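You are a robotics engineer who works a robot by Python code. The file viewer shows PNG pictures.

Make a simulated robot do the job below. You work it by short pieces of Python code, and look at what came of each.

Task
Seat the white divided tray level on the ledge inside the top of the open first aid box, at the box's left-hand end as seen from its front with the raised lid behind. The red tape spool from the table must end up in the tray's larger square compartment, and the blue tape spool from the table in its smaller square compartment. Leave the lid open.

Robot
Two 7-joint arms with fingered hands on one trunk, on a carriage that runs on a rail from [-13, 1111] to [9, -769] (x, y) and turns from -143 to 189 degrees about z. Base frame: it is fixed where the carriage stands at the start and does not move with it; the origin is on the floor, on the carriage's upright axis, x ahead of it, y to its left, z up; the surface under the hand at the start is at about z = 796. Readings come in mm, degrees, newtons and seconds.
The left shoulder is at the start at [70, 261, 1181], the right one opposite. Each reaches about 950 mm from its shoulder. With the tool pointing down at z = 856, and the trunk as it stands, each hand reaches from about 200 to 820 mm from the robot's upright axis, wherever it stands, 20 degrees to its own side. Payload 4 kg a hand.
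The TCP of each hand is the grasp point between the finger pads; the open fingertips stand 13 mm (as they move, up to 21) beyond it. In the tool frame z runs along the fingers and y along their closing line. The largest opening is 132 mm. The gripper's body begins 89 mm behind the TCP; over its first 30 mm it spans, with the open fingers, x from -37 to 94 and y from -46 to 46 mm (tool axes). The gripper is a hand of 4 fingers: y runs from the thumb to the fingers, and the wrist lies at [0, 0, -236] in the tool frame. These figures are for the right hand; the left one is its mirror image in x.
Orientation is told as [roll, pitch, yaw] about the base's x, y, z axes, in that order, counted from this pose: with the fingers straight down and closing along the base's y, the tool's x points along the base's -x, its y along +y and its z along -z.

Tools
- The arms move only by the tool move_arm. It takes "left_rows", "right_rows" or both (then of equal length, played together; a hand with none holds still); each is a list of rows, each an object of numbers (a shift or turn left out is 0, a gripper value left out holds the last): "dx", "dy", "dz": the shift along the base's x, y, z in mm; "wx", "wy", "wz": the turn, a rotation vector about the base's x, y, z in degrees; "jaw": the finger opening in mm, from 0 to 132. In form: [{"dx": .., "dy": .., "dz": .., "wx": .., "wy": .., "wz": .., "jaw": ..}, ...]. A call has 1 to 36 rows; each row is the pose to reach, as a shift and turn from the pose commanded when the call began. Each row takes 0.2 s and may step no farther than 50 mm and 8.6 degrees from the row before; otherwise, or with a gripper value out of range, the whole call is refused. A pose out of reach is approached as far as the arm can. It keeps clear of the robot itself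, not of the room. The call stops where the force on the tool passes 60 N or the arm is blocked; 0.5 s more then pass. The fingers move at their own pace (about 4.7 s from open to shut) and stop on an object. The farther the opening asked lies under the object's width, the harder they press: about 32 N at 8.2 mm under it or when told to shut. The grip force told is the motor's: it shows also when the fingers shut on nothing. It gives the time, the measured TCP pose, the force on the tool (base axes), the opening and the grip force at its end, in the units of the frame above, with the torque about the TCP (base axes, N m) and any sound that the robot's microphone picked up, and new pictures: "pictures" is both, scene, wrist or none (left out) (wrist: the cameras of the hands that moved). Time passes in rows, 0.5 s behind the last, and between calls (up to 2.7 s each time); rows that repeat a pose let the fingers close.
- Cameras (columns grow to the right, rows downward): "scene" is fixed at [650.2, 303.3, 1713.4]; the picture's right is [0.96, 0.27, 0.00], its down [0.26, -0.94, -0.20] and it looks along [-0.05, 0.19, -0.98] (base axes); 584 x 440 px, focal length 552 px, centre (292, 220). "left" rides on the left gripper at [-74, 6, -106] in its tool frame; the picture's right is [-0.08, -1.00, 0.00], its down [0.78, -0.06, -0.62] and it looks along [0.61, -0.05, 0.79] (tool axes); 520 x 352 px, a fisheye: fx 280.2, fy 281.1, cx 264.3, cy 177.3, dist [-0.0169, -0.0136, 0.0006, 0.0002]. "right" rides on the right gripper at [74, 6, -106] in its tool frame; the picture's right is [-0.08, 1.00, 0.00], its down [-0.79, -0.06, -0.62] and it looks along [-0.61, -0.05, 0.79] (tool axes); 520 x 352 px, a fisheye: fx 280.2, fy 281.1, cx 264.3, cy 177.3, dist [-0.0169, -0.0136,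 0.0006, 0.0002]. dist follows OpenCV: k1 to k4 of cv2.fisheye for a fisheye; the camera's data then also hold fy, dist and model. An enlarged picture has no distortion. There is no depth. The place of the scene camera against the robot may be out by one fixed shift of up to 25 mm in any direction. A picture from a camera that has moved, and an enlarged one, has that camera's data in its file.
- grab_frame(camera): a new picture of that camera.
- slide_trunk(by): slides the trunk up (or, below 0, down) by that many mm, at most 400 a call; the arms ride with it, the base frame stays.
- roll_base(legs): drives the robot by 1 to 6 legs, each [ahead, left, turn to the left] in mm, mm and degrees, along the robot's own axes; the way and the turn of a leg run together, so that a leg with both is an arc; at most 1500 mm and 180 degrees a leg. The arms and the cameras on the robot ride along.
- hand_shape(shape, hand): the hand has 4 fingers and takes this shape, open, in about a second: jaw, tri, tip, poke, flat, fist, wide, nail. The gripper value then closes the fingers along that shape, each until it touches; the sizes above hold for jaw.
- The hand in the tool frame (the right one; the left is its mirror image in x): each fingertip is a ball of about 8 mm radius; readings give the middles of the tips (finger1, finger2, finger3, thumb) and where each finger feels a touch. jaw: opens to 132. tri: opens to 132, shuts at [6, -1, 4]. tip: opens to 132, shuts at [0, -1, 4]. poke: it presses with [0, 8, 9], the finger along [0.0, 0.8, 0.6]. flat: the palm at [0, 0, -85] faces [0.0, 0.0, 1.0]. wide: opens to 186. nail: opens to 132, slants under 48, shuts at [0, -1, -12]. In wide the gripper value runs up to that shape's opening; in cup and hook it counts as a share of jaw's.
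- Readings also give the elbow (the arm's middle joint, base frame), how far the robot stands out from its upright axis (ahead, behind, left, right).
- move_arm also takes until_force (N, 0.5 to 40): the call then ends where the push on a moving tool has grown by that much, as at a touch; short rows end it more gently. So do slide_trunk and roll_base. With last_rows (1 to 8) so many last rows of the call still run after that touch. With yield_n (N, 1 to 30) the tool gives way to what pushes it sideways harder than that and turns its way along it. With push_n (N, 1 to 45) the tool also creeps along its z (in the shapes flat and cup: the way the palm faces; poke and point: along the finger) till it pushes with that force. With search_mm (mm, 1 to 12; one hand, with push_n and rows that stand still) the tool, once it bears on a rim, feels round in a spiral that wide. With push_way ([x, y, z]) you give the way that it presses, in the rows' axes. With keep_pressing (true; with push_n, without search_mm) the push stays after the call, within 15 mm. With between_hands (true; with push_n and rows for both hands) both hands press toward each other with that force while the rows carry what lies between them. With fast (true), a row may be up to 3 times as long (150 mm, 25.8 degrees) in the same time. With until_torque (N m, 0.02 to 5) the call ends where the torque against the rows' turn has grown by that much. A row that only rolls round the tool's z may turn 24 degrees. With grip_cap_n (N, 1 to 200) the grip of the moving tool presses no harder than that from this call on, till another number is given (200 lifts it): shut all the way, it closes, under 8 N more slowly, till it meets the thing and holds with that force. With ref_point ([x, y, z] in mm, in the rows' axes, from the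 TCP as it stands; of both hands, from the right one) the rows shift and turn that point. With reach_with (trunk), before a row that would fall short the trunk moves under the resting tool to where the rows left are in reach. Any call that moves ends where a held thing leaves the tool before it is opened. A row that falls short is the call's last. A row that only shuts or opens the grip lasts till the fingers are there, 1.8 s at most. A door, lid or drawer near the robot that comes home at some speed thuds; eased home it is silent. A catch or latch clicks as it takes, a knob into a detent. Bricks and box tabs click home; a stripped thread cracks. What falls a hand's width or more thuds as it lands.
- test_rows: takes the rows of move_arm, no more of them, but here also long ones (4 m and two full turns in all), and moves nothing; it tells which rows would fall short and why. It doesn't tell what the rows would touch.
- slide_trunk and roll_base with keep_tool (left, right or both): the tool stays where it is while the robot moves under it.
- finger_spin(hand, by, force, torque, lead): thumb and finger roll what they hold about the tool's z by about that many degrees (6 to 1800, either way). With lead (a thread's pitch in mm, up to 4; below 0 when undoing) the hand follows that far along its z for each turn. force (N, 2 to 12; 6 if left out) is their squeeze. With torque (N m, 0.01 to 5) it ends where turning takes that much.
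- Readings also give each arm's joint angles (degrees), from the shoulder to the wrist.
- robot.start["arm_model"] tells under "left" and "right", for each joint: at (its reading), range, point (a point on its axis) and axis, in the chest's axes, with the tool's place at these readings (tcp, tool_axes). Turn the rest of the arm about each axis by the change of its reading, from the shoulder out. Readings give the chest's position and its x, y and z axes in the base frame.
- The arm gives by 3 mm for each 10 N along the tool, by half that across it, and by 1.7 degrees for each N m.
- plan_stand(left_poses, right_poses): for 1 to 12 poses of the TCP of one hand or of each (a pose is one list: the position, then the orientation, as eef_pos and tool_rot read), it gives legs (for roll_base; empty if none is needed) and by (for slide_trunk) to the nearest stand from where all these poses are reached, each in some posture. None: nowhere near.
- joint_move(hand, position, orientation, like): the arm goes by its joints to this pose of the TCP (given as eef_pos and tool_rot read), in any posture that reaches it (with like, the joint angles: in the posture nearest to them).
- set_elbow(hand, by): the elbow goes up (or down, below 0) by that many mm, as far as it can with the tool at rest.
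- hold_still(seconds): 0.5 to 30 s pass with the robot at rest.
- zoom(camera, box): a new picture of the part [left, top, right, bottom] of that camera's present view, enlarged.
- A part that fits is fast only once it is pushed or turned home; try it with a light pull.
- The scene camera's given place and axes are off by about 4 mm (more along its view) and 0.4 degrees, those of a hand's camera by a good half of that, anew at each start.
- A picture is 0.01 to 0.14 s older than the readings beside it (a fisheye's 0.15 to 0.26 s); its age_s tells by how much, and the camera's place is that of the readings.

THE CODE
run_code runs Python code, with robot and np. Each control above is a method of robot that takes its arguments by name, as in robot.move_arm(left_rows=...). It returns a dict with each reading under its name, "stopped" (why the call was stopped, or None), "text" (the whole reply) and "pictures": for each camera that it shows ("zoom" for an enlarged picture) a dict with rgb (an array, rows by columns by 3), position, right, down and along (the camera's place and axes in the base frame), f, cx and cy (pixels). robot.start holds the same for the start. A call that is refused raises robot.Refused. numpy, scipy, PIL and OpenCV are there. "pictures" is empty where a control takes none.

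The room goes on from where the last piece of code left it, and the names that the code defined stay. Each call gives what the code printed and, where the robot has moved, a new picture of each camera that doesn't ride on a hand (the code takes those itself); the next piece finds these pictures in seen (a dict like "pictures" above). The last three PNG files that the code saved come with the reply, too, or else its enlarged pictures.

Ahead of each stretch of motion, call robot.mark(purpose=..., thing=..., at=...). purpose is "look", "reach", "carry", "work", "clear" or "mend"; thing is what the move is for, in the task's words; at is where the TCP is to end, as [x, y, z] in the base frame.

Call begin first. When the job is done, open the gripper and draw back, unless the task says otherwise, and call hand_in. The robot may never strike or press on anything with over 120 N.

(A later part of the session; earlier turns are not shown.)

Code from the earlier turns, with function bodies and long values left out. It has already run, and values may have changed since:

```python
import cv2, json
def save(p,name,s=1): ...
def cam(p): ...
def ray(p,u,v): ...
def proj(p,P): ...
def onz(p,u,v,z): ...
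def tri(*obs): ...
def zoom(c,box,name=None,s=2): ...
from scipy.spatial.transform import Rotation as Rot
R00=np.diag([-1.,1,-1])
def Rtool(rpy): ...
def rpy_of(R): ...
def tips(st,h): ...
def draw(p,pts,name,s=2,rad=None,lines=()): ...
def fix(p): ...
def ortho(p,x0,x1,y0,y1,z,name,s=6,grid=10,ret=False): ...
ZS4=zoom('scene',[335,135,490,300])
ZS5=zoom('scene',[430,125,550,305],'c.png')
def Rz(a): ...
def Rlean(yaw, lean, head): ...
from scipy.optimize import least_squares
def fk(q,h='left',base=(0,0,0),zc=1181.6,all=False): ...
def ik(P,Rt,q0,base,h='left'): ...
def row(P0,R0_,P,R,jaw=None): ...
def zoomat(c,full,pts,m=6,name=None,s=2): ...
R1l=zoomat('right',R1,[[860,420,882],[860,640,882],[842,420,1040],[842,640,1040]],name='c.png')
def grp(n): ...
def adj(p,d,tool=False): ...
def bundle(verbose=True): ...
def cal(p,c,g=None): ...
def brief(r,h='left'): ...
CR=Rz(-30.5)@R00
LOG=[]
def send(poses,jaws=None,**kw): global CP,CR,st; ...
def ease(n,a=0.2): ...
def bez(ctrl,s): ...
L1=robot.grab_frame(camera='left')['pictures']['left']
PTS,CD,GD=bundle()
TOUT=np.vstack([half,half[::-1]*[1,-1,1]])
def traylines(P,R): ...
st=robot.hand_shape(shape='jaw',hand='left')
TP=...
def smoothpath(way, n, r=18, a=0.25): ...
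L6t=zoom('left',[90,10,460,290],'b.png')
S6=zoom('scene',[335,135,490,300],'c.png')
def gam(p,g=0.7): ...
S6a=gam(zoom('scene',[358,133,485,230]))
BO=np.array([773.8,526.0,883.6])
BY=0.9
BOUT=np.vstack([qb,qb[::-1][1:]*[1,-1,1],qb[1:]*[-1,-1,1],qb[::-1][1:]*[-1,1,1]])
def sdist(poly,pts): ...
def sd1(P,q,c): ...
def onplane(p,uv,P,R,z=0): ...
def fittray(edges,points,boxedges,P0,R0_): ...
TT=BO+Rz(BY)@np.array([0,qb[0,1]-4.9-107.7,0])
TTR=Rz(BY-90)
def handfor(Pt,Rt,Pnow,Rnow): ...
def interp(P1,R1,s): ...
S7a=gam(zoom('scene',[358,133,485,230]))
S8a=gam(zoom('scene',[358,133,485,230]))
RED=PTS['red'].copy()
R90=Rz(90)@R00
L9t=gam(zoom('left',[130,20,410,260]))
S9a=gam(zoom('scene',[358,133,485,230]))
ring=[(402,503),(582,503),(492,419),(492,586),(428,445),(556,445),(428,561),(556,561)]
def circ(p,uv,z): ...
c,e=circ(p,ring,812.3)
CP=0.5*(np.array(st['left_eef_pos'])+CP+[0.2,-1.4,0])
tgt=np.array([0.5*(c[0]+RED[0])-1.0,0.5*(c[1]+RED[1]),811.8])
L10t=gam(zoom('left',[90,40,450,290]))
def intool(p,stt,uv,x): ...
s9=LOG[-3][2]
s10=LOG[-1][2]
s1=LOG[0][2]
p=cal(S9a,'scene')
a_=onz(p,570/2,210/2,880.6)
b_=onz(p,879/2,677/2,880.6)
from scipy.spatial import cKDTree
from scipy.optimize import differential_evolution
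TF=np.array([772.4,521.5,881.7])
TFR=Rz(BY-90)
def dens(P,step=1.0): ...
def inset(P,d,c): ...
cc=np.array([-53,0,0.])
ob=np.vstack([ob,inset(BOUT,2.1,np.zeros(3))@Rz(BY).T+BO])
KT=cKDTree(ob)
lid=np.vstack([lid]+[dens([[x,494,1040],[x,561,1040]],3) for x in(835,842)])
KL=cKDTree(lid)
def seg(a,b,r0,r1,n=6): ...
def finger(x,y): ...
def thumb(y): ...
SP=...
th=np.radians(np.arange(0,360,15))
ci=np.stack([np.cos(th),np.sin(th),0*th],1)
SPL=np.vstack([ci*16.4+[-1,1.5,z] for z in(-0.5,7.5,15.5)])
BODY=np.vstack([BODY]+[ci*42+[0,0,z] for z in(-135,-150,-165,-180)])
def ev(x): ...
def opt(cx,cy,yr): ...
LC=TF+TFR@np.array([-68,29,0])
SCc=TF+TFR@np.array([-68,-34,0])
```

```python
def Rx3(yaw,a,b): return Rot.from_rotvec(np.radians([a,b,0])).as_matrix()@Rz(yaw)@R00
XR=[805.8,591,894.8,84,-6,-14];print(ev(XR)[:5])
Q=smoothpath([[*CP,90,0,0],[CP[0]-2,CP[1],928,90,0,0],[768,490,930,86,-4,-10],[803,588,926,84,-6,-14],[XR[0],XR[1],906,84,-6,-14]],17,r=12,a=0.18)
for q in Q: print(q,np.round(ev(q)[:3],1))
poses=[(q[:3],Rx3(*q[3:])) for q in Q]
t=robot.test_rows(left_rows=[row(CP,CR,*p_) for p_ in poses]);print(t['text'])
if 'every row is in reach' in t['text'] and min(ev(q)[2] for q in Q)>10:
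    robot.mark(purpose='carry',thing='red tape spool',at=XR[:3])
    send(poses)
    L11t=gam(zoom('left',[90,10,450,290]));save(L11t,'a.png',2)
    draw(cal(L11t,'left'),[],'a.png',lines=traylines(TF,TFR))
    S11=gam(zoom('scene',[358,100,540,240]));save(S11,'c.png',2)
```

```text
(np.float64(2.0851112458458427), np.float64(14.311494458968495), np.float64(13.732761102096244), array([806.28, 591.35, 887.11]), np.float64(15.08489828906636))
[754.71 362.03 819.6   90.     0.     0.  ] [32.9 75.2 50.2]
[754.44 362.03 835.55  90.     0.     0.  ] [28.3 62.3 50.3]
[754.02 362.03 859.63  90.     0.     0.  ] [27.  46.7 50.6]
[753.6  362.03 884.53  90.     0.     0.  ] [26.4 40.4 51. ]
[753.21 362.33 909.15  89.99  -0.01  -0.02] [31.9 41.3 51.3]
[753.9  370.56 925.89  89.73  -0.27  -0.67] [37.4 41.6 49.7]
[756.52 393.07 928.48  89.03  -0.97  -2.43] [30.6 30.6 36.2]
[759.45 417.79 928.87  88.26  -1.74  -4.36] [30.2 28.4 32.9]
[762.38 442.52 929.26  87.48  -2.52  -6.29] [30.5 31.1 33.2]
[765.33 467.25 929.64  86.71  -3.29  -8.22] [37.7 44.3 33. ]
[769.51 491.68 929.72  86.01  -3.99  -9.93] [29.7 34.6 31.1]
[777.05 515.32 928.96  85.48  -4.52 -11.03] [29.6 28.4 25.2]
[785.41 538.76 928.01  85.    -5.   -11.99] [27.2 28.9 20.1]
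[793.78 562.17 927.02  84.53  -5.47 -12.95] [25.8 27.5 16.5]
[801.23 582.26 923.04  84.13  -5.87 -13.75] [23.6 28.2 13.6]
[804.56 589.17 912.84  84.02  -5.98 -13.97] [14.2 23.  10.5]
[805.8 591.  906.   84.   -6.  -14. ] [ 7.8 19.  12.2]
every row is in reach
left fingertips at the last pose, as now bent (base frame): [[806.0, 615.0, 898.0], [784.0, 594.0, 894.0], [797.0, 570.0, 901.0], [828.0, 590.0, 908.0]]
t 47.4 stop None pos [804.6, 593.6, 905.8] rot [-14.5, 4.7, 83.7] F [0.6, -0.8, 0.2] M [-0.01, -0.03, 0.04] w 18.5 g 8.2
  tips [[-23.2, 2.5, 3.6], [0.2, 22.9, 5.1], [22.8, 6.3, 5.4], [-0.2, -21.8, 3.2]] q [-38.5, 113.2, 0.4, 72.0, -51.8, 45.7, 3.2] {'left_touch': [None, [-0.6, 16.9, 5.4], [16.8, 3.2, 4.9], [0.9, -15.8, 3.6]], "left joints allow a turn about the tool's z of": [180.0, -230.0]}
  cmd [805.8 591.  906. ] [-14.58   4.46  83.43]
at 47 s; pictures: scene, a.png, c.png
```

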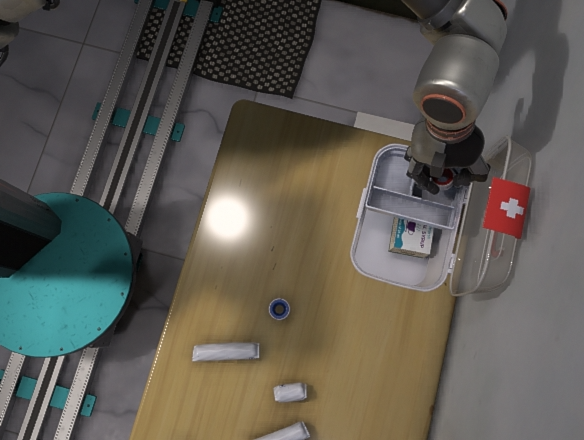

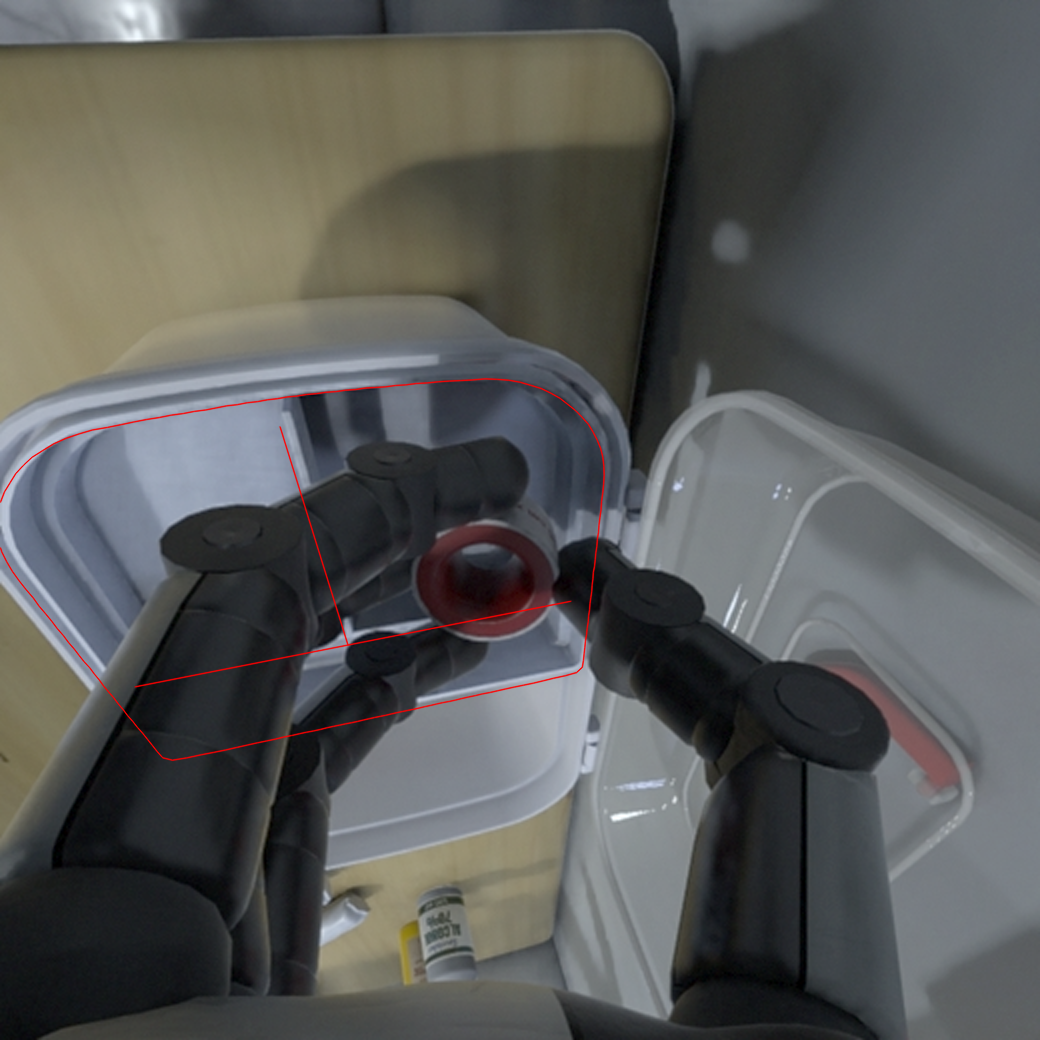

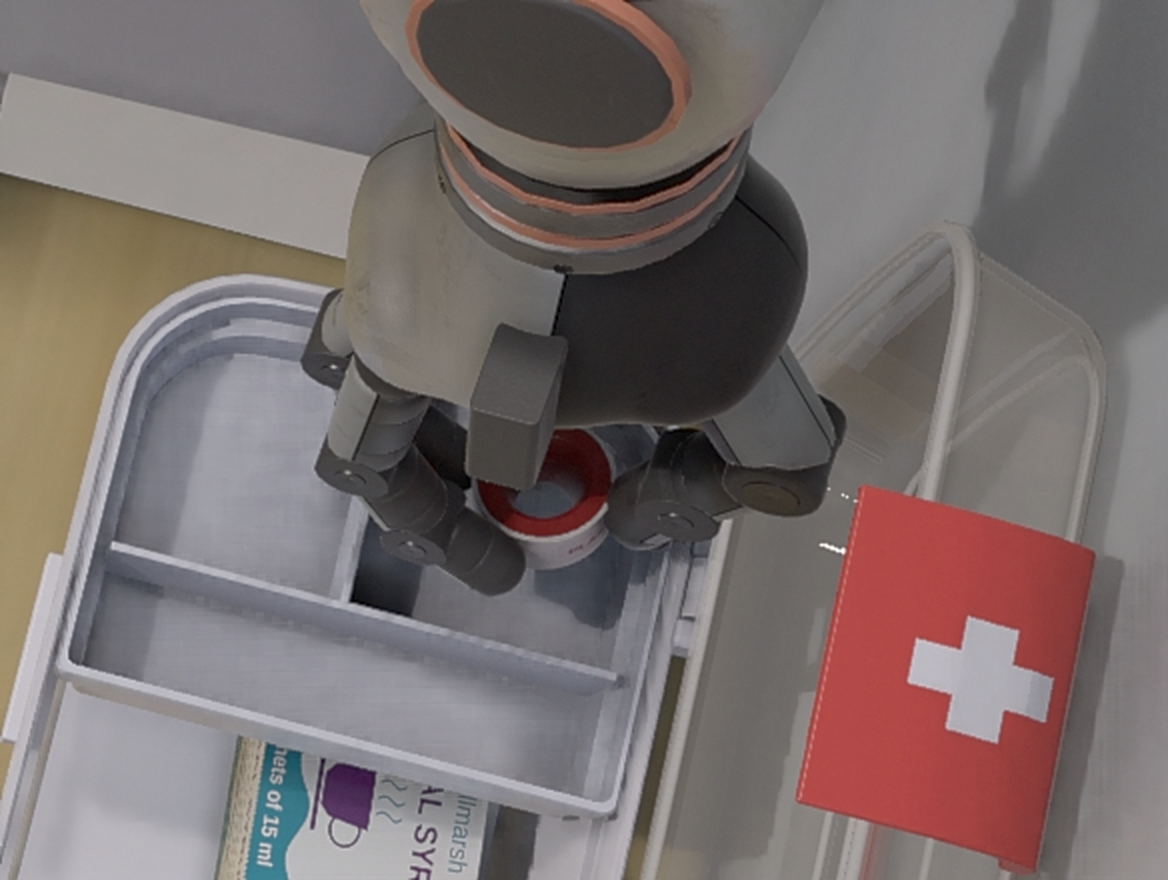

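```python
S11b=zoom('scene',[335,135,490,300])
draw(cal(S11b,'scene'),[],'a.png',lines=traylines(TF,TFR)+[BOUT@Rz(BY).T+BO])
def shift(A,B,box):
    x0,y0,x1,y1=box
    a=cv2.cvtColor(np.asarray(A['rgb']),cv2.COLOR_RGB2GRAY).astype(np.float32)[y0:y1,x0:x1];b=cv2.cvtColor(np.asarray(B['rgb']),cv2.COLOR_RGB2GRAY).astype(np.float32)[y0:y1,x0:x1]
    return np.array(cv2.phaseCorrelate(a,b,cv2.createHanningWindow(a.shape[::-1],cv2.CV_32F))[0])*850/A['f']
print('S6',shift(ZS4,S6,(220,250,360,340)),'now',shift(ZS4,S11b,(220,250,360,340)),'latch',shift(ZS4,S6,(470,130,584,280)),shift(ZS4,S11b,(470,130,584,280)))
print('7',shift(S6a,S7a,(0,230,50,420)),'8',shift(S6a,S8a,(0,230,40,420)),'9',shift(S8a,S9a,(440,180,584,400)))
```

```text
S6 [-0.04 -0.02] now [-1.26 -0.04] latch [-0.02 -0.  ] [2.21 1.41]
7 [ 0.01 -0.05] 8 [-0.51 -0.39] 9 [-0.52  0.18]
at 47 s; pictures: a.png
```

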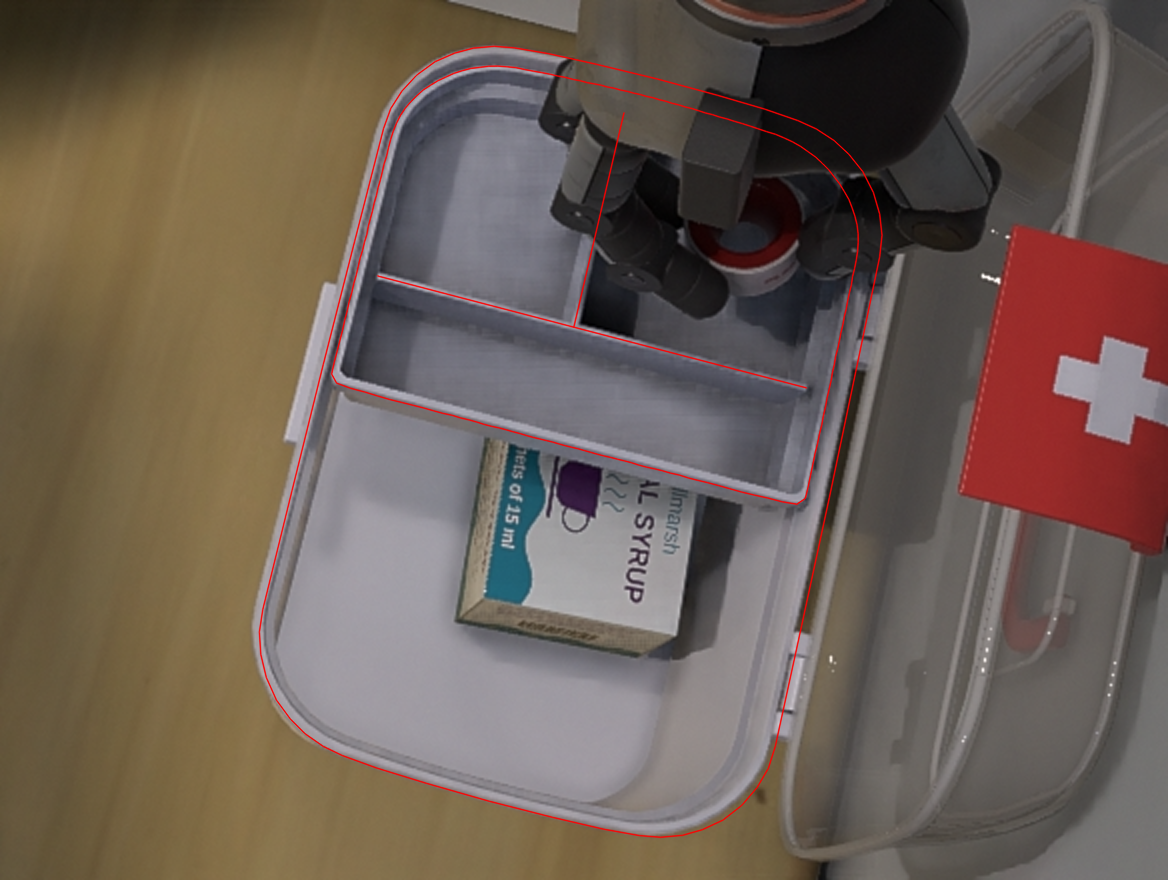

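```python
P1=CP+[0.3,-0.8,-11.3];Ra=CR.copy()
robot.mark(purpose='carry',thing='red tape spool',at=P1.tolist())
send([(CP+(P1-CP)*x,Ra) for x in(0.4,0.75,1)],until_force=2.5)
Pa=CP.copy();Ra=CR.copy()
up=np.array([-7,1,30.])
robot.mark(purpose='clear',thing='red tape spool',at=(Pa+up).tolist())
send([(Pa,Ra)]+[(Pa+up*x,Ra) for x in(0.15,0.5,1)],jaws=[38]*4)
L12t=gam(zoom('left',[90,10,450,290]));save(L12t,'a.png',2)
S12=gam(zoom('scene',[335,135,490,300]));save(S12,'c.png',2)
```

```text
t 48.4 stop None pos [806.1, 592.6, 894.4] rot [-14.5, 4.7, 83.7] F [0.1, 0.1, -0.2] M [0.01, 0.0, 0.02] w 18.5 g 8.7
  tips [[-23.2, 2.5, 3.6], [0.2, 22.9, 5.1], [22.8, 6.3, 5.4], [-0.2, -21.8, 3.2]] q [-40.9, 113.2, 1.3, 71.8, -51.2, 44.2, 3.0] {'left_touch': [None, [-1.1, 16.9, 5.4], [17.4, 4.6, 4.8], [1.0, -15.7, 3.4]], "left joints allow a turn about the tool's z of": [180.0, -230.0]}
  cmd [806.1 590.2 894.7] [-14.58   4.46  83.43]
t 50.5 stop None pos [799.3, 593.1, 923.4] rot [-14.6, 4.7, 83.7] F [0.5, 0.1, 0.4] M [-0.02, -0.03, 0.0] w 39.1 g 0.1
  tips [[-22.6, 26.8, 4.3], [0.1, 28.8, 4.4], [22.6, 26.7, 4.7], [-0.9, -28.7, 2.8]] q [-33.4, 113.2, -2.2, 73.7, -53.3, 47.4, 4.6] {"left joints allow a turn about the tool's z of": [180.0, -230.0]}
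  cmd [799.1 591.2 924.7] [-14.58   4.46  83.43]
at 51 s; pictures: scene, a.png, c.png
```

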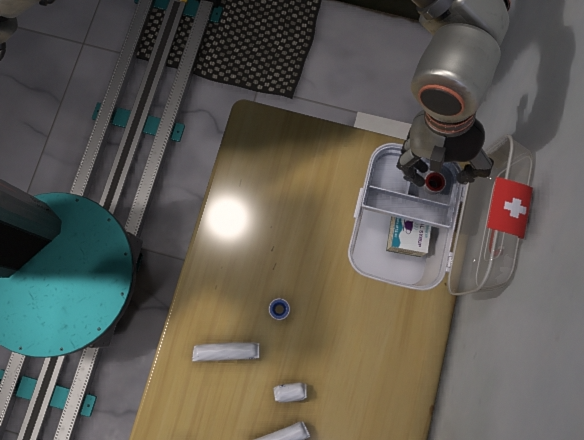

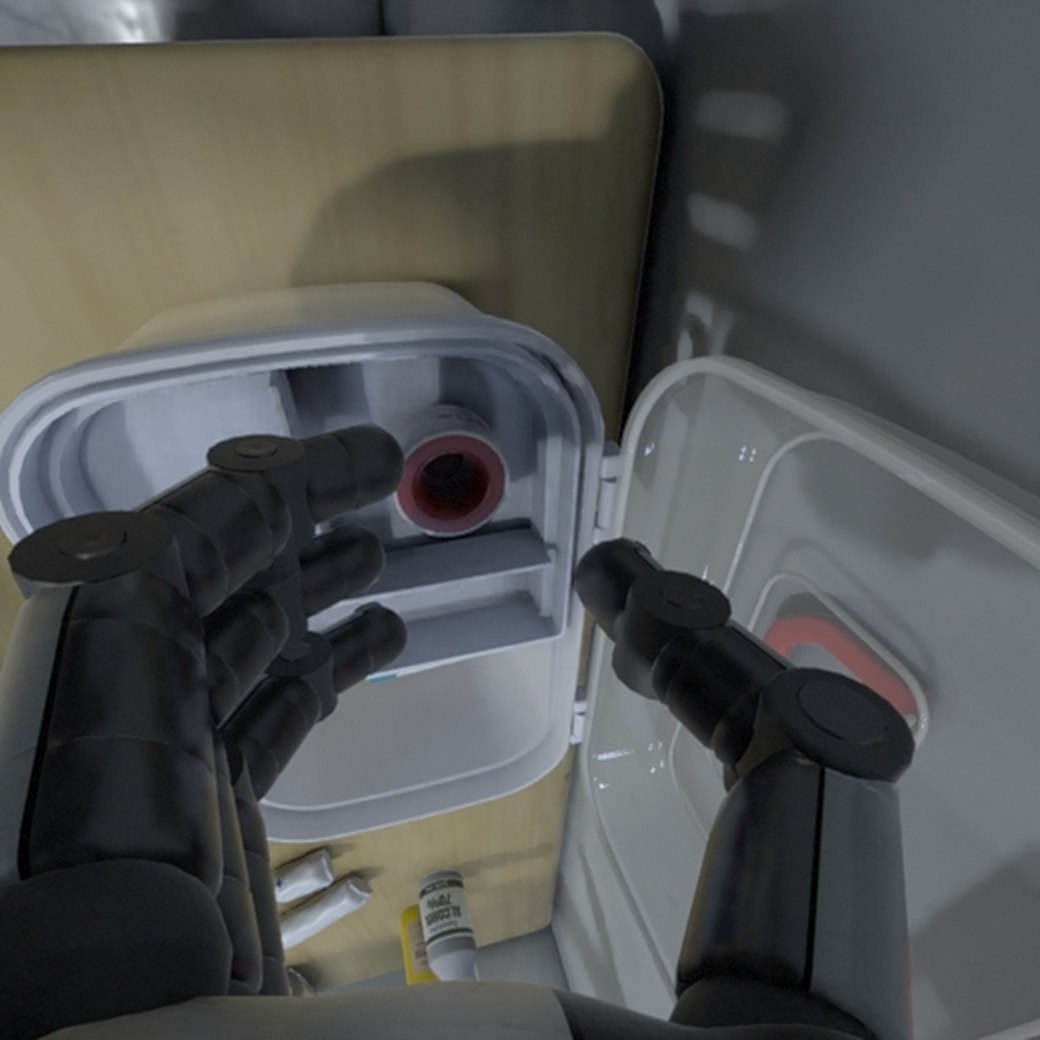

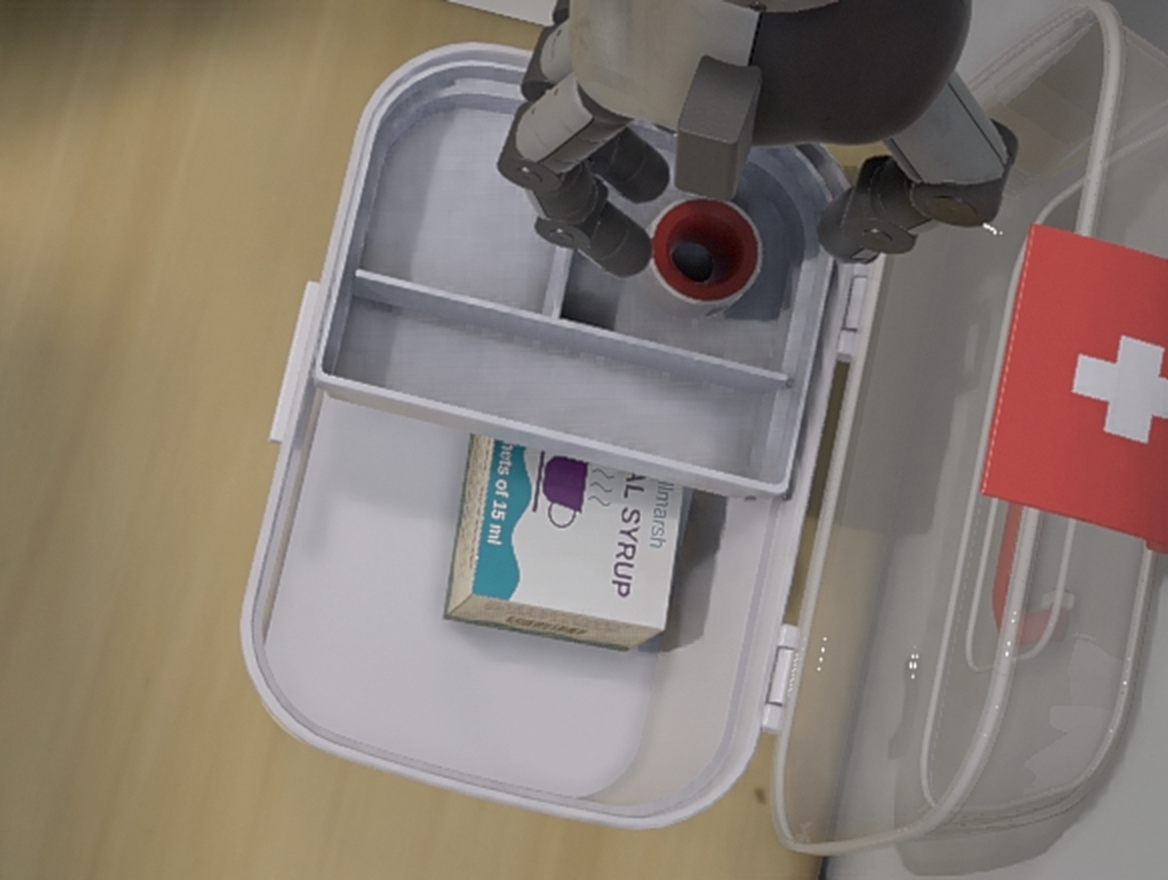

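```python
print(shift(ZS4,S12,(215,245,360,340)))
CP=CP+np.array([-0.3,2.0,-0.4])
BLU=PTS['blue'].copy();R80=Rz(80)@R00
Q=smoothpath([[*CP,84,-6,-14],[765,575,929,83,-5,-12],[650,400,925,80,0,0],[BLU[0],BLU[1]+5,885,80,0,0],[BLU[0]-1,BLU[1],840,80,0,0]],14,r=12,a=0.2)
print([np.round(ev(q)[:3:2],0).tolist() for q in Q])
poses=[(q[:3],Rx3(*q[3:])) for q in Q]
t=robot.test_rows(left_rows=[row(CP,CR,*p_) for p_ in poses+[(np.array([BLU[0]-1,BLU[1],811]),R80)]]);print(t['text'])
if 'every row is in reach' in t['text']:
    robot.mark(purpose='reach',thing='blue tape spool',at=[BLU[0]-1,BLU[1],812.])
    send(poses,jaws=[38]*3+[46]*(len(Q)-3))
    L13t=gam(zoom('left',[130,20,410,260]));save(L13t,'a.png',2)
    S13=gam(zoom('scene',[335,135,490,300]));save(S13,'c.png',2)
```

```text
[-5.13 -1.72]
[[24.0, 24.0], [29.0, 33.0], [30.0, 43.0], [28.0, 56.0], [27.0, 70.0], [29.0, 85.0], [32.0, 102.0], [35.0, 120.0], [50.0, 136.0], [67.0, 153.0], [88.0, 172.0], [96.0, 181.0], [95.0, 183.0], [95.0, 183.0]]
every row is in reach
left fingertips at the last pose, as now bent (base frame): [[596.0, 367.0, 805.0], [590.0, 345.0, 805.0], [588.0, 322.0, 805.0], [647.0, 335.0, 807.0]]
t 53.8 stop None pos [618.6, 339.5, 839.6] rot [0.0, 0.1, 80.1] F [0.9, -0.2, 0.5] M [-0.02, -0.01, 0.03] w 45.9 g 0.1
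  tips [[-23.0, 30.9, 4.8], [0.4, 30.7, 4.5], [22.4, 31.2, 4.3], [-0.2, -33.9, 2.5]] q [-56.0, 140.3, 14.7, 98.8, -60.3, 39.7, 47.7] {"left joints allow a turn about the tool's z of": [220.0, -130.0]}
  cmd [618.64 340.04 840.  ] [ 0.  0. 80.]
at 54 s; pictures: scene, a.png, c.png
```

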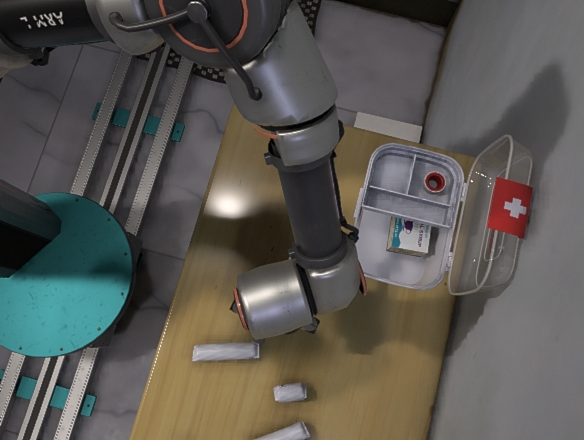

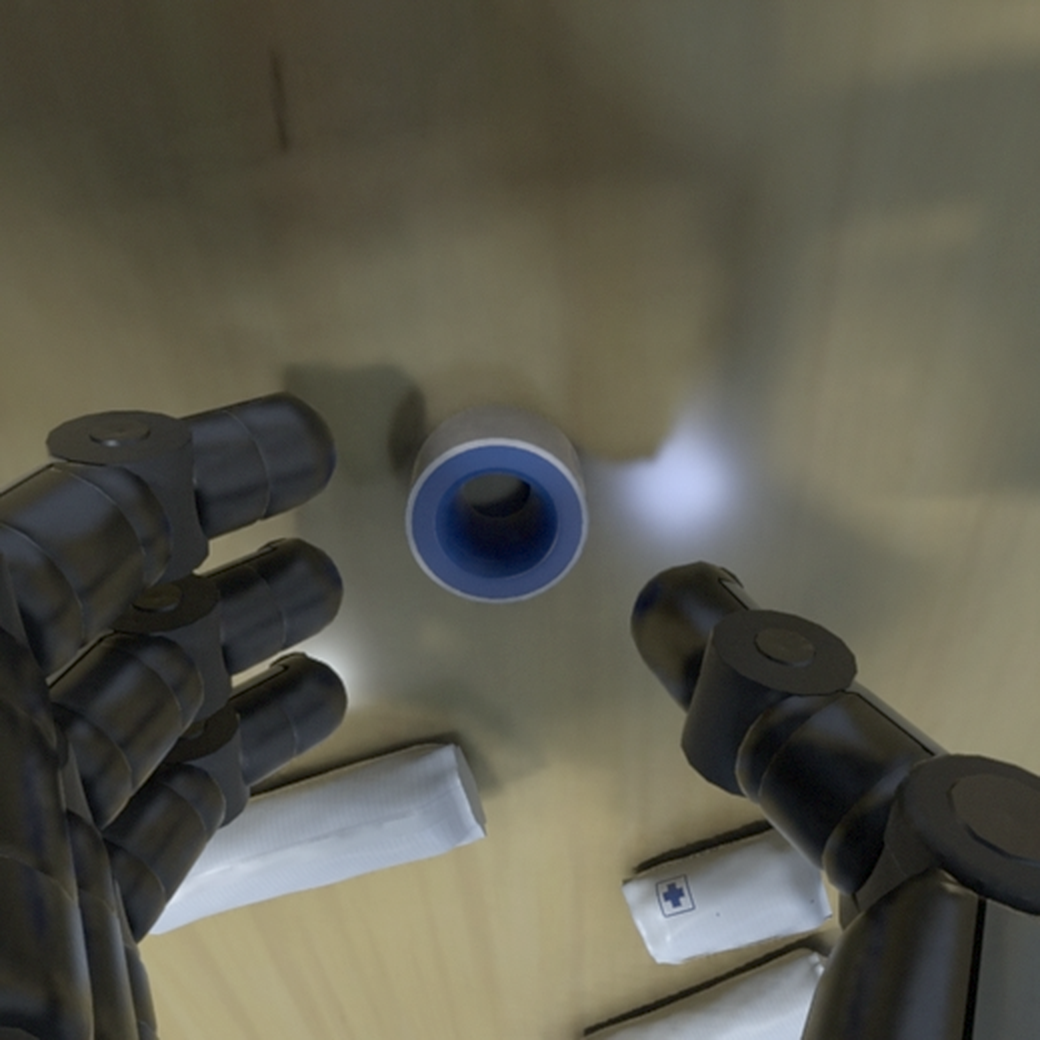

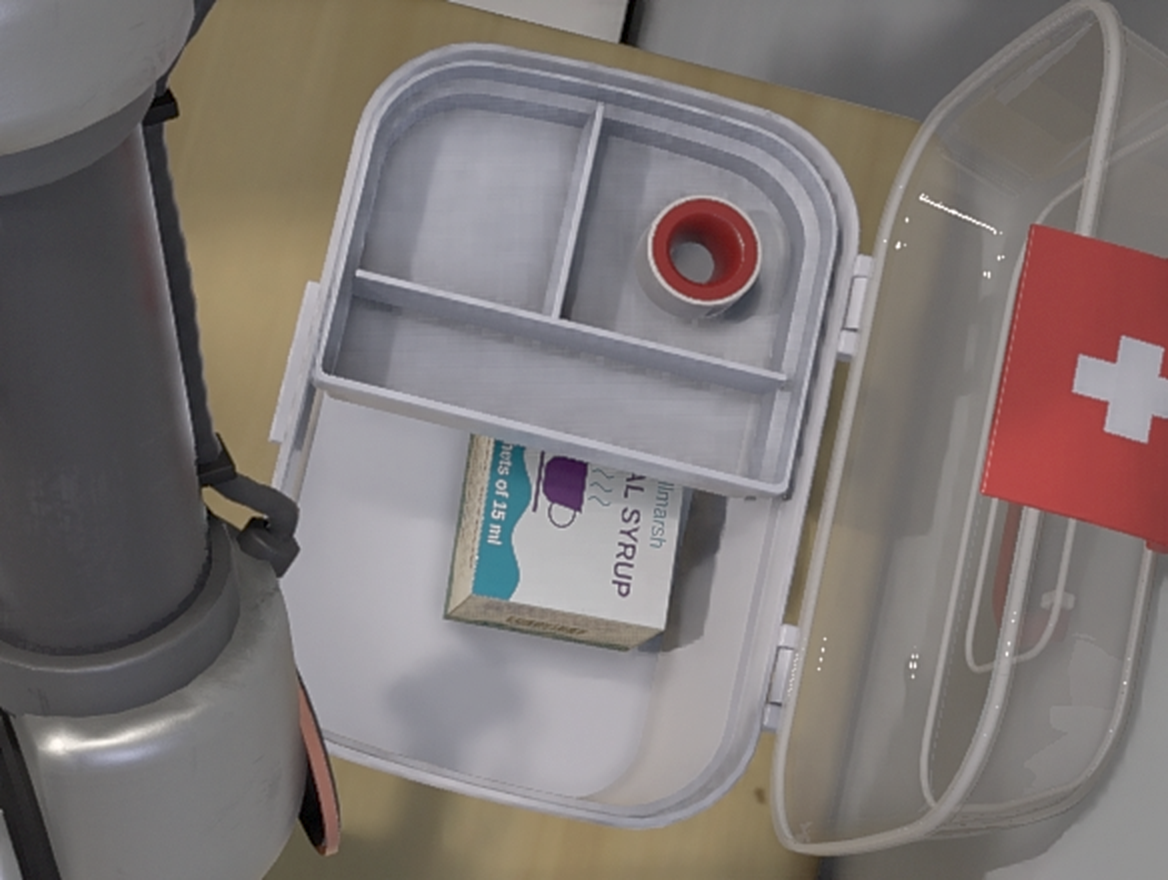

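```python
c,e=circ(cal(L13t,'left'),[(405,520),(588,520),(496,438),(496,603),(432,462),(561,462),(432,579),(561,579)],812.3);print(c,e,BLU)
assert np.linalg.norm(c[:2]-BLU[:2])<4
tgt=np.array([0.5*(c[0]+BLU[0])-1.0,0.5*(c[1]+BLU[1])+0.3,812.0]);print(tgt)
robot.mark(purpose='reach',thing='blue tape spool',at=tgt.tolist())
send([(CP+(tgt-CP)*np.array([min(1,1.5*x),min(1,1.5*x),x]),R80) for x in ease(4,0.4)]+[(tgt,R80)],jaws=[46,46,46,42,0],grip_cap_n=10)
L14t=gam(zoom('left',[90,40,450,290]));save(L14t,'a.png',2)
# tray's place now
p=cal(S13,'scene');uv={'divend':(600,104),'junc':(556,321),'ld-':(356,272),'ld+':(787,381)}
W=np.array([onz(p,u/2,v/2,880.7) for u,v in uv.values()]);M=np.array([TP[k] for k in uv])
s=least_squares(lambda x:((M@Rz(x[2]).T)[:,:2]+x[:2]-W[:,:2]).ravel(),[770,520,-89]);print(s.x,s.fun.round(1))
TF2=np.array([s.x[0],s.x[1],881.7]);TFR2=Rz(s.x[2])
ob=((ob-TF)@TFR)@TFR2.T+TF2;KT=cKDTree(ob);TF,TFR=TF2,TFR2
SP=np.array(sum([finger(x,y) for x in(-23,23) for y in(3,12,20,28)],[])+finger(0,24)+finger(0,32)+thumb(-22)+thumb(-31))
SCc=TF+TFR@np.array([-68,-34,0]);print(SCc)
XB=opt(SCc[0],SCc[1],(70,100))
for z in(895,896,897,898): print(z,ev([SCc[0]+3,SCc[1]-2,z,80,0,0])[:5])
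```

```text
[619.86 341.73  16.62] [-0. -0.  0.  0.  0. -0. -0.  0.] [619.64 340.04 813.05]
[618.75 341.18 812.  ]
t 57.2 stop None pos [618.2, 341.7, 811.2] rot [0.0, 0.1, 80.1] F [0.2, 0.1, -0.3] M [0.01, -0.05, 0.01] w 16.9 g 7.8
  tips [[-22.9, 6.4, 6.0], [0.1, 23.7, 6.1], [23.0, 3.3, 3.6], [0.4, -22.2, 3.0]] q [-60.1, 141.1, 14.8, 97.1, -60.8, 36.7, 47.9] {'left_touch': [[-17.2, 4.0, 5.1], [0.6, 17.8, 4.2], [16.4, 2.9, 3.6], [-1.4, -14.6, 2.7]], "left joints allow a turn about the tool's z of": [220.0, -130.0]}
  cmd [618.75 341.18 812.  ] [ 0.  0. 80.]
[766.97 521.68 -88.41] [ 0.6 -0.4 -0.6 -0.2  0.2  0.  -0.1  0.6]
[731.09 588.71 881.7 ]
[738.55 580.53 893.6   76.08  -6.87  -1.96] (np.float64(2.3026861923485704), np.float64(4.999997653592348), np.float64(58.35168009238834), array([737.6 , 580.96, 885.96]), np.float64(15.9782745597563))
895 (np.float64(0.9386251216418202), np.float64(9.891989906811201), np.float64(56.70617458231911), array([732.79, 587.95, 887.5 ]), np.float64(19.5))
896 (np.float64(1.8176762179284953), np.float64(9.861615705169958), np.float64(56.697356514748144), array([732.79, 587.95, 888.5 ]), np.float64(20.5))
897 (np.float64(2.588864589608775), np.float64(9.891989906811201), np.float64(56.70617458231911), array([732.79, 587.95, 889.5 ]), np.float64(21.5))
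898 (np.float64(3.3947583151955705), np.float64(10.022547795668254), np.float64(56.73262056137063), array([732.79, 587.95, 890.5 ]), np.float64(22.5))
at 57 s; pictures: scene, a.png
```

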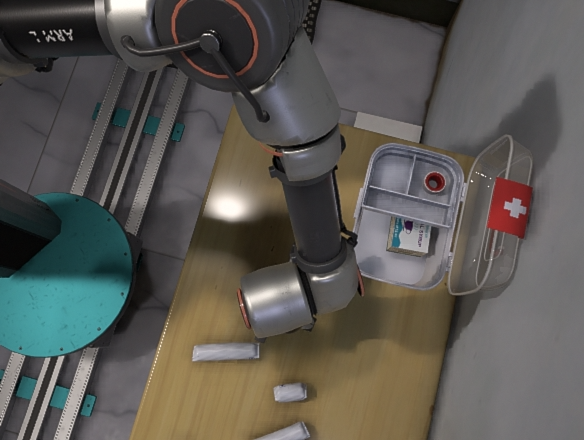

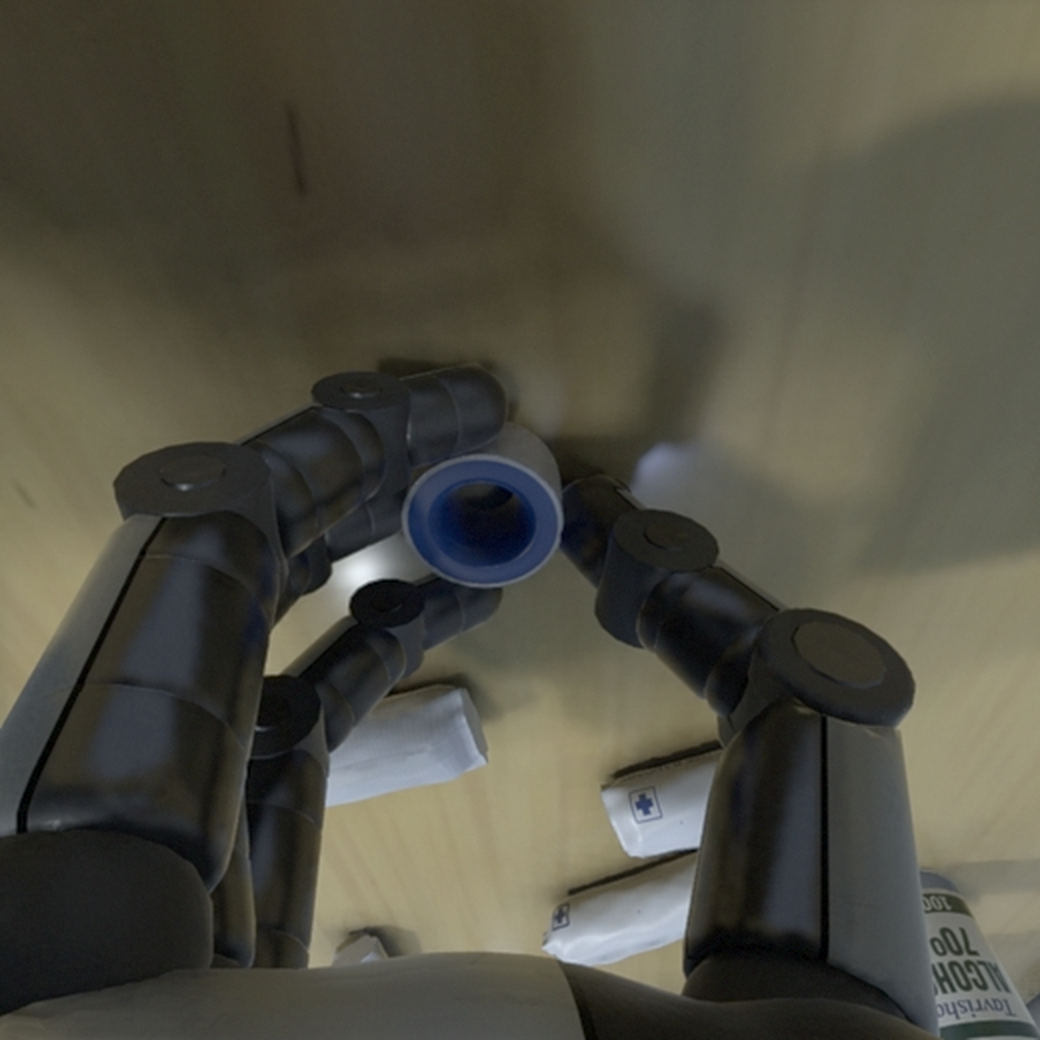

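```python
XB=[735.8,584.5,895.6,80,-5,-1];print(ev(XB)[:5])
Q=smoothpath([[*CP,80,0,0],[CP[0],CP[1]+3,875,80,0,0],[645,400,926,80,0,0],[733,580,926,80,-5,-1],XB],17,r=12,a=0.22)
print([np.round(ev(q)[:3],0).tolist() for q in Q])
poses=[(q[:3],Rx3(*q[3:])) for q in Q]
t=robot.test_rows(left_rows=[row(CP,CR,*p_) for p_ in poses]);print(t['text'])
if 'every row is in reach' in t['text'] and min(ev(q)[0] for q in Q)>2:
    robot.mark(purpose='carry',thing='blue tape spool',at=XB[:3])
    send(poses)
    L15t=gam(zoom('left',[90,10,450,290]))
    draw(cal(L15t,'left'),[],'a.png',lines=traylines(TF,TFR))
    S15=gam(zoom('scene',[350,125,485,230]));save(S15,'c.png',2)
```

```text
(np.float64(1.0332472376448685), np.float64(7.991448640101394), np.float64(58.00117870261943), array([734.63, 585.09, 888.  ]), np.float64(18.58133391414208))
[[93.0, 127.0, 183.0], [90.0, 120.0, 183.0], [90.0, 112.0, 182.0], [89.0, 102.0, 178.0], [75.0, 85.0, 166.0], [60.0, 68.0, 153.0], [48.0, 55.0, 140.0], [35.0, 40.0, 127.0], [31.0, 30.0, 112.0], [31.0, 27.0, 100.0], [28.0, 26.0, 89.0], [28.0, 26.0, 77.0], [27.0, 26.0, 70.0], [27.0, 29.0, 62.0], [19.0, 22.0, 60.0], [7.0, 11.0, 58.0], [1.0, 8.0, 58.0]]
every row is in reach
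left fingertips at the last pose, as now bent (base frame): [[734.0, 607.0, 888.0], [712.0, 588.0, 888.0], [729.0, 562.0, 893.0], [758.0, 580.0, 893.0]]
at 57 s; pictures: scene
```

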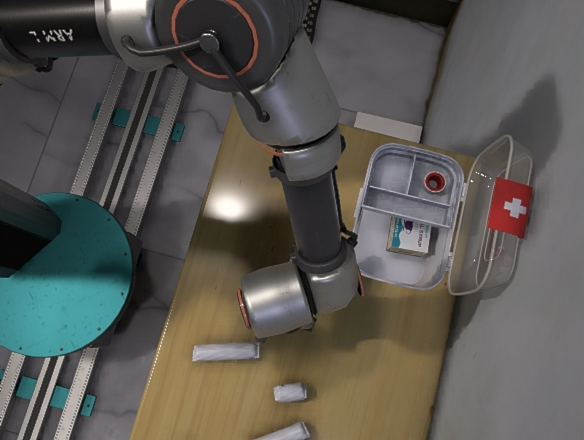

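```python
XB=[736.5,584.5,896.6,80,-3,0];print(ev(XB)[:5])
Q=smoothpath([[*CP,80,0,0],[CP[0],CP[1]+3,875,80,0,0],[645,400,926,80,0,0],[734,580,926,80,-3,0],XB],17,r=12,a=0.22)
poses=[(q[:3],Rx3(*q[3:])) for q in Q]
assert min(ev(q)[0] for q in Q)>2
robot.mark(purpose='carry',thing='blue tape spool',at=XB[:3])
send(poses)
L15t=gam(zoom('left',[90,10,450,290]))
draw(cal(L15t,'left'),[],'a.png',lines=traylines(TF,TFR))
S15=gam(zoom('scene',[350,125,485,230]));save(S15,'c.png',2)
```

```text
(np.float64(2.896200959810967), np.float64(7.546799318883274), np.float64(54.8061997751403), array([735.2 , 585.35, 889.05]), np.float64(20.201025735780718))
t 61.0 stop None pos [737.0, 583.9, 896.6] rot [-0.4, 3.2, 79.9] F [0.2, -0.1, 1.5] M [0.02, -0.01, -0.02] w 14.6 g 10.5
  tips [[-23.2, 3.9, 5.8], [0.1, 23.7, 6.1], [22.8, 0.3, 4.3], [0.1, -19.7, 2.8]] q [-38.3, 112.0, 4.1, 75.6, -57.5, 60.8, 5.3] {'left_touch': [[-17.1, 5.5, 2.9], [0.5, 19.1, 5.8], [15.8, 0.9, 2.8], [-1.3, -12.9, 2.8]], "left joints allow a turn about the tool's z of": [180.0, -210.0]}
  cmd [736.5 584.5 896.6] [-0.52  2.95 79.99]
at 61 s; pictures: scene, a.png, c.png
```

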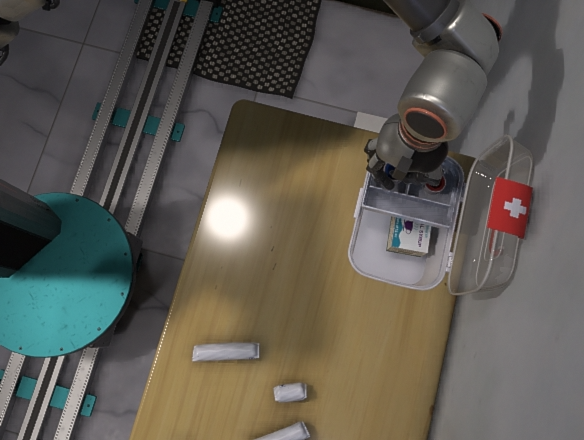

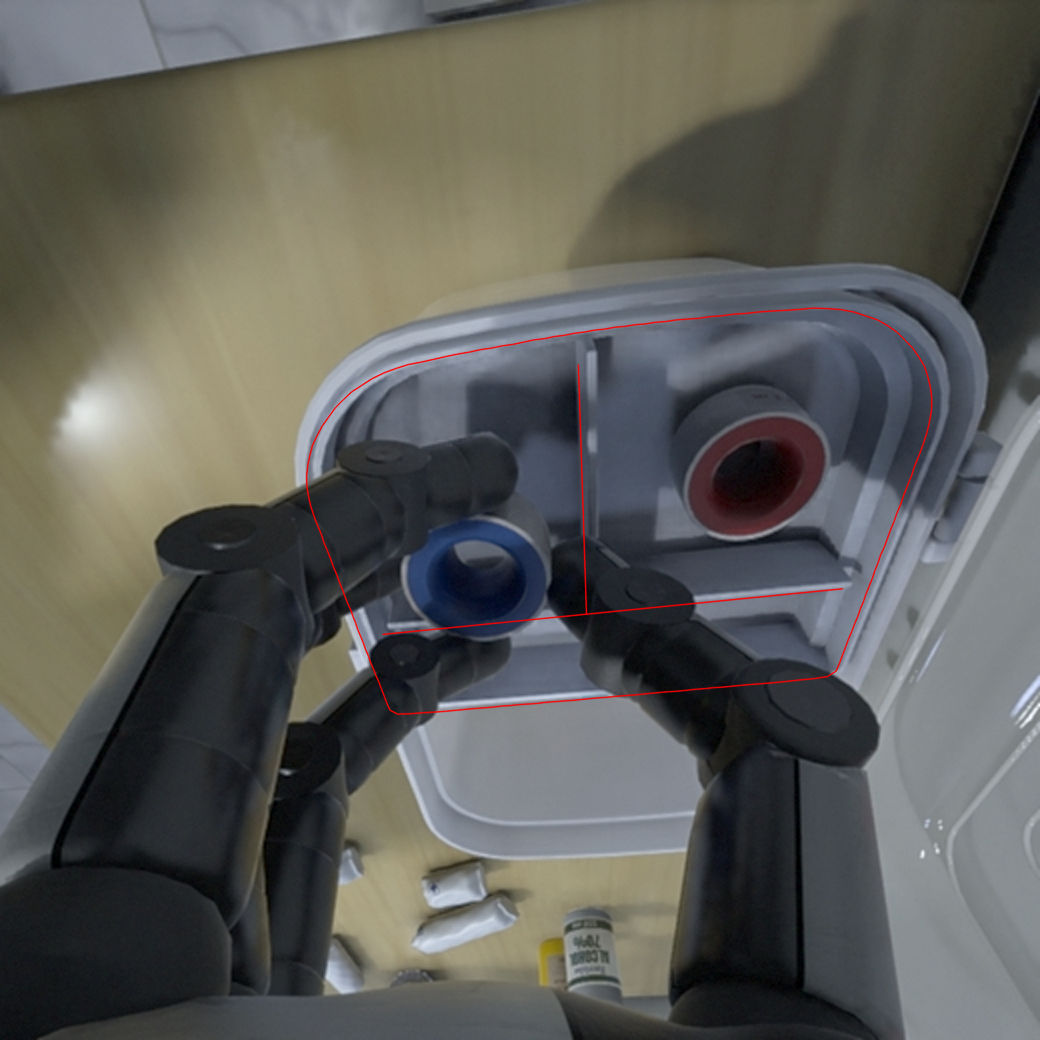

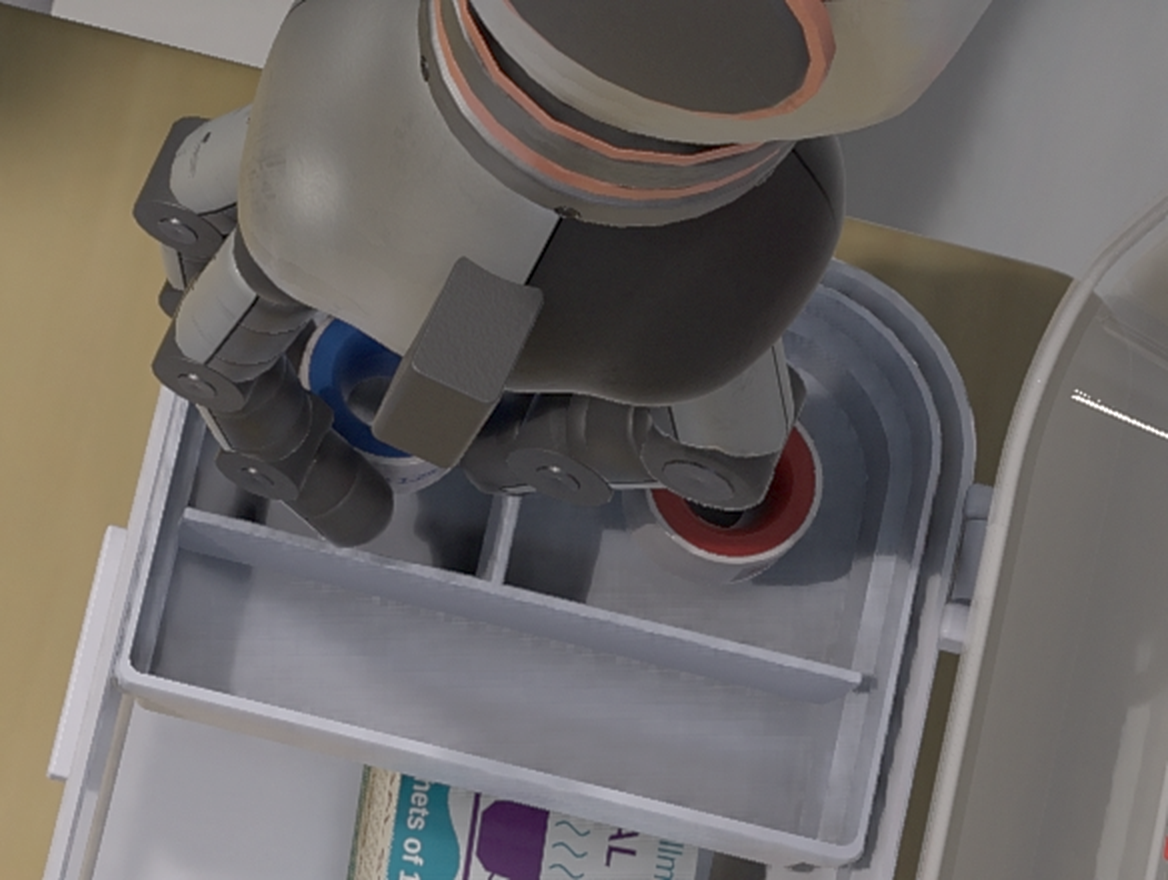

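```python
END=[600.,575.,1000.]
robot.mark(purpose='clear',thing='blue tape spool',at=END)
Pa=CP.copy();Ra=CR.copy()
Q=smoothpath([Pa,Pa+[-3,0,60],END],13,r=14,a=0.3)
send([(Pa,Ra)]+[(q,Ra) for q in Q],jaws=[38,38,40]+[min(132,46+6*i) for i in range(11)])
LF=robot.grab_frame(camera='left')['pictures']['left']
LFt=gam(zoomat('left',LF,[[690,515,882],[845,515,882],[845,640,882],[690,640,882]]));save(LFt,'a.png',2)
SF=gam(zoom('scene',[350,133,480,232]));save(SF,'c.png',2)
SFb=zoom('scene',[335,135,490,300]);print(shift(ZS4,SFb,(215,245,360,340)))
```

```text
t 65.7 stop None pos [599.7, 575.1, 1000.3] rot [-0.5, 3.2, 79.9] F [-0.3, -0.2, 0.8] M [-0.01, 0.02, -0.01] w 104.5 g 0.1
  tips [[-22.9, 61.7, 6.5], [-0.5, 60.6, 6.6], [23.4, 60.4, 5.0], [-0.2, -61.4, 4.0]] q [16.3, 116.1, -32.5, 105.6, -65.6, 69.0, 20.4] {"left joints allow a turn about the tool's z of": [190.0, -180.0]}
  cmd [ 600.  575. 1000.] [-0.52  2.95 79.99]
[-5.83 -2.06]
at 66 s; pictures: scene, a.png, c.png
```

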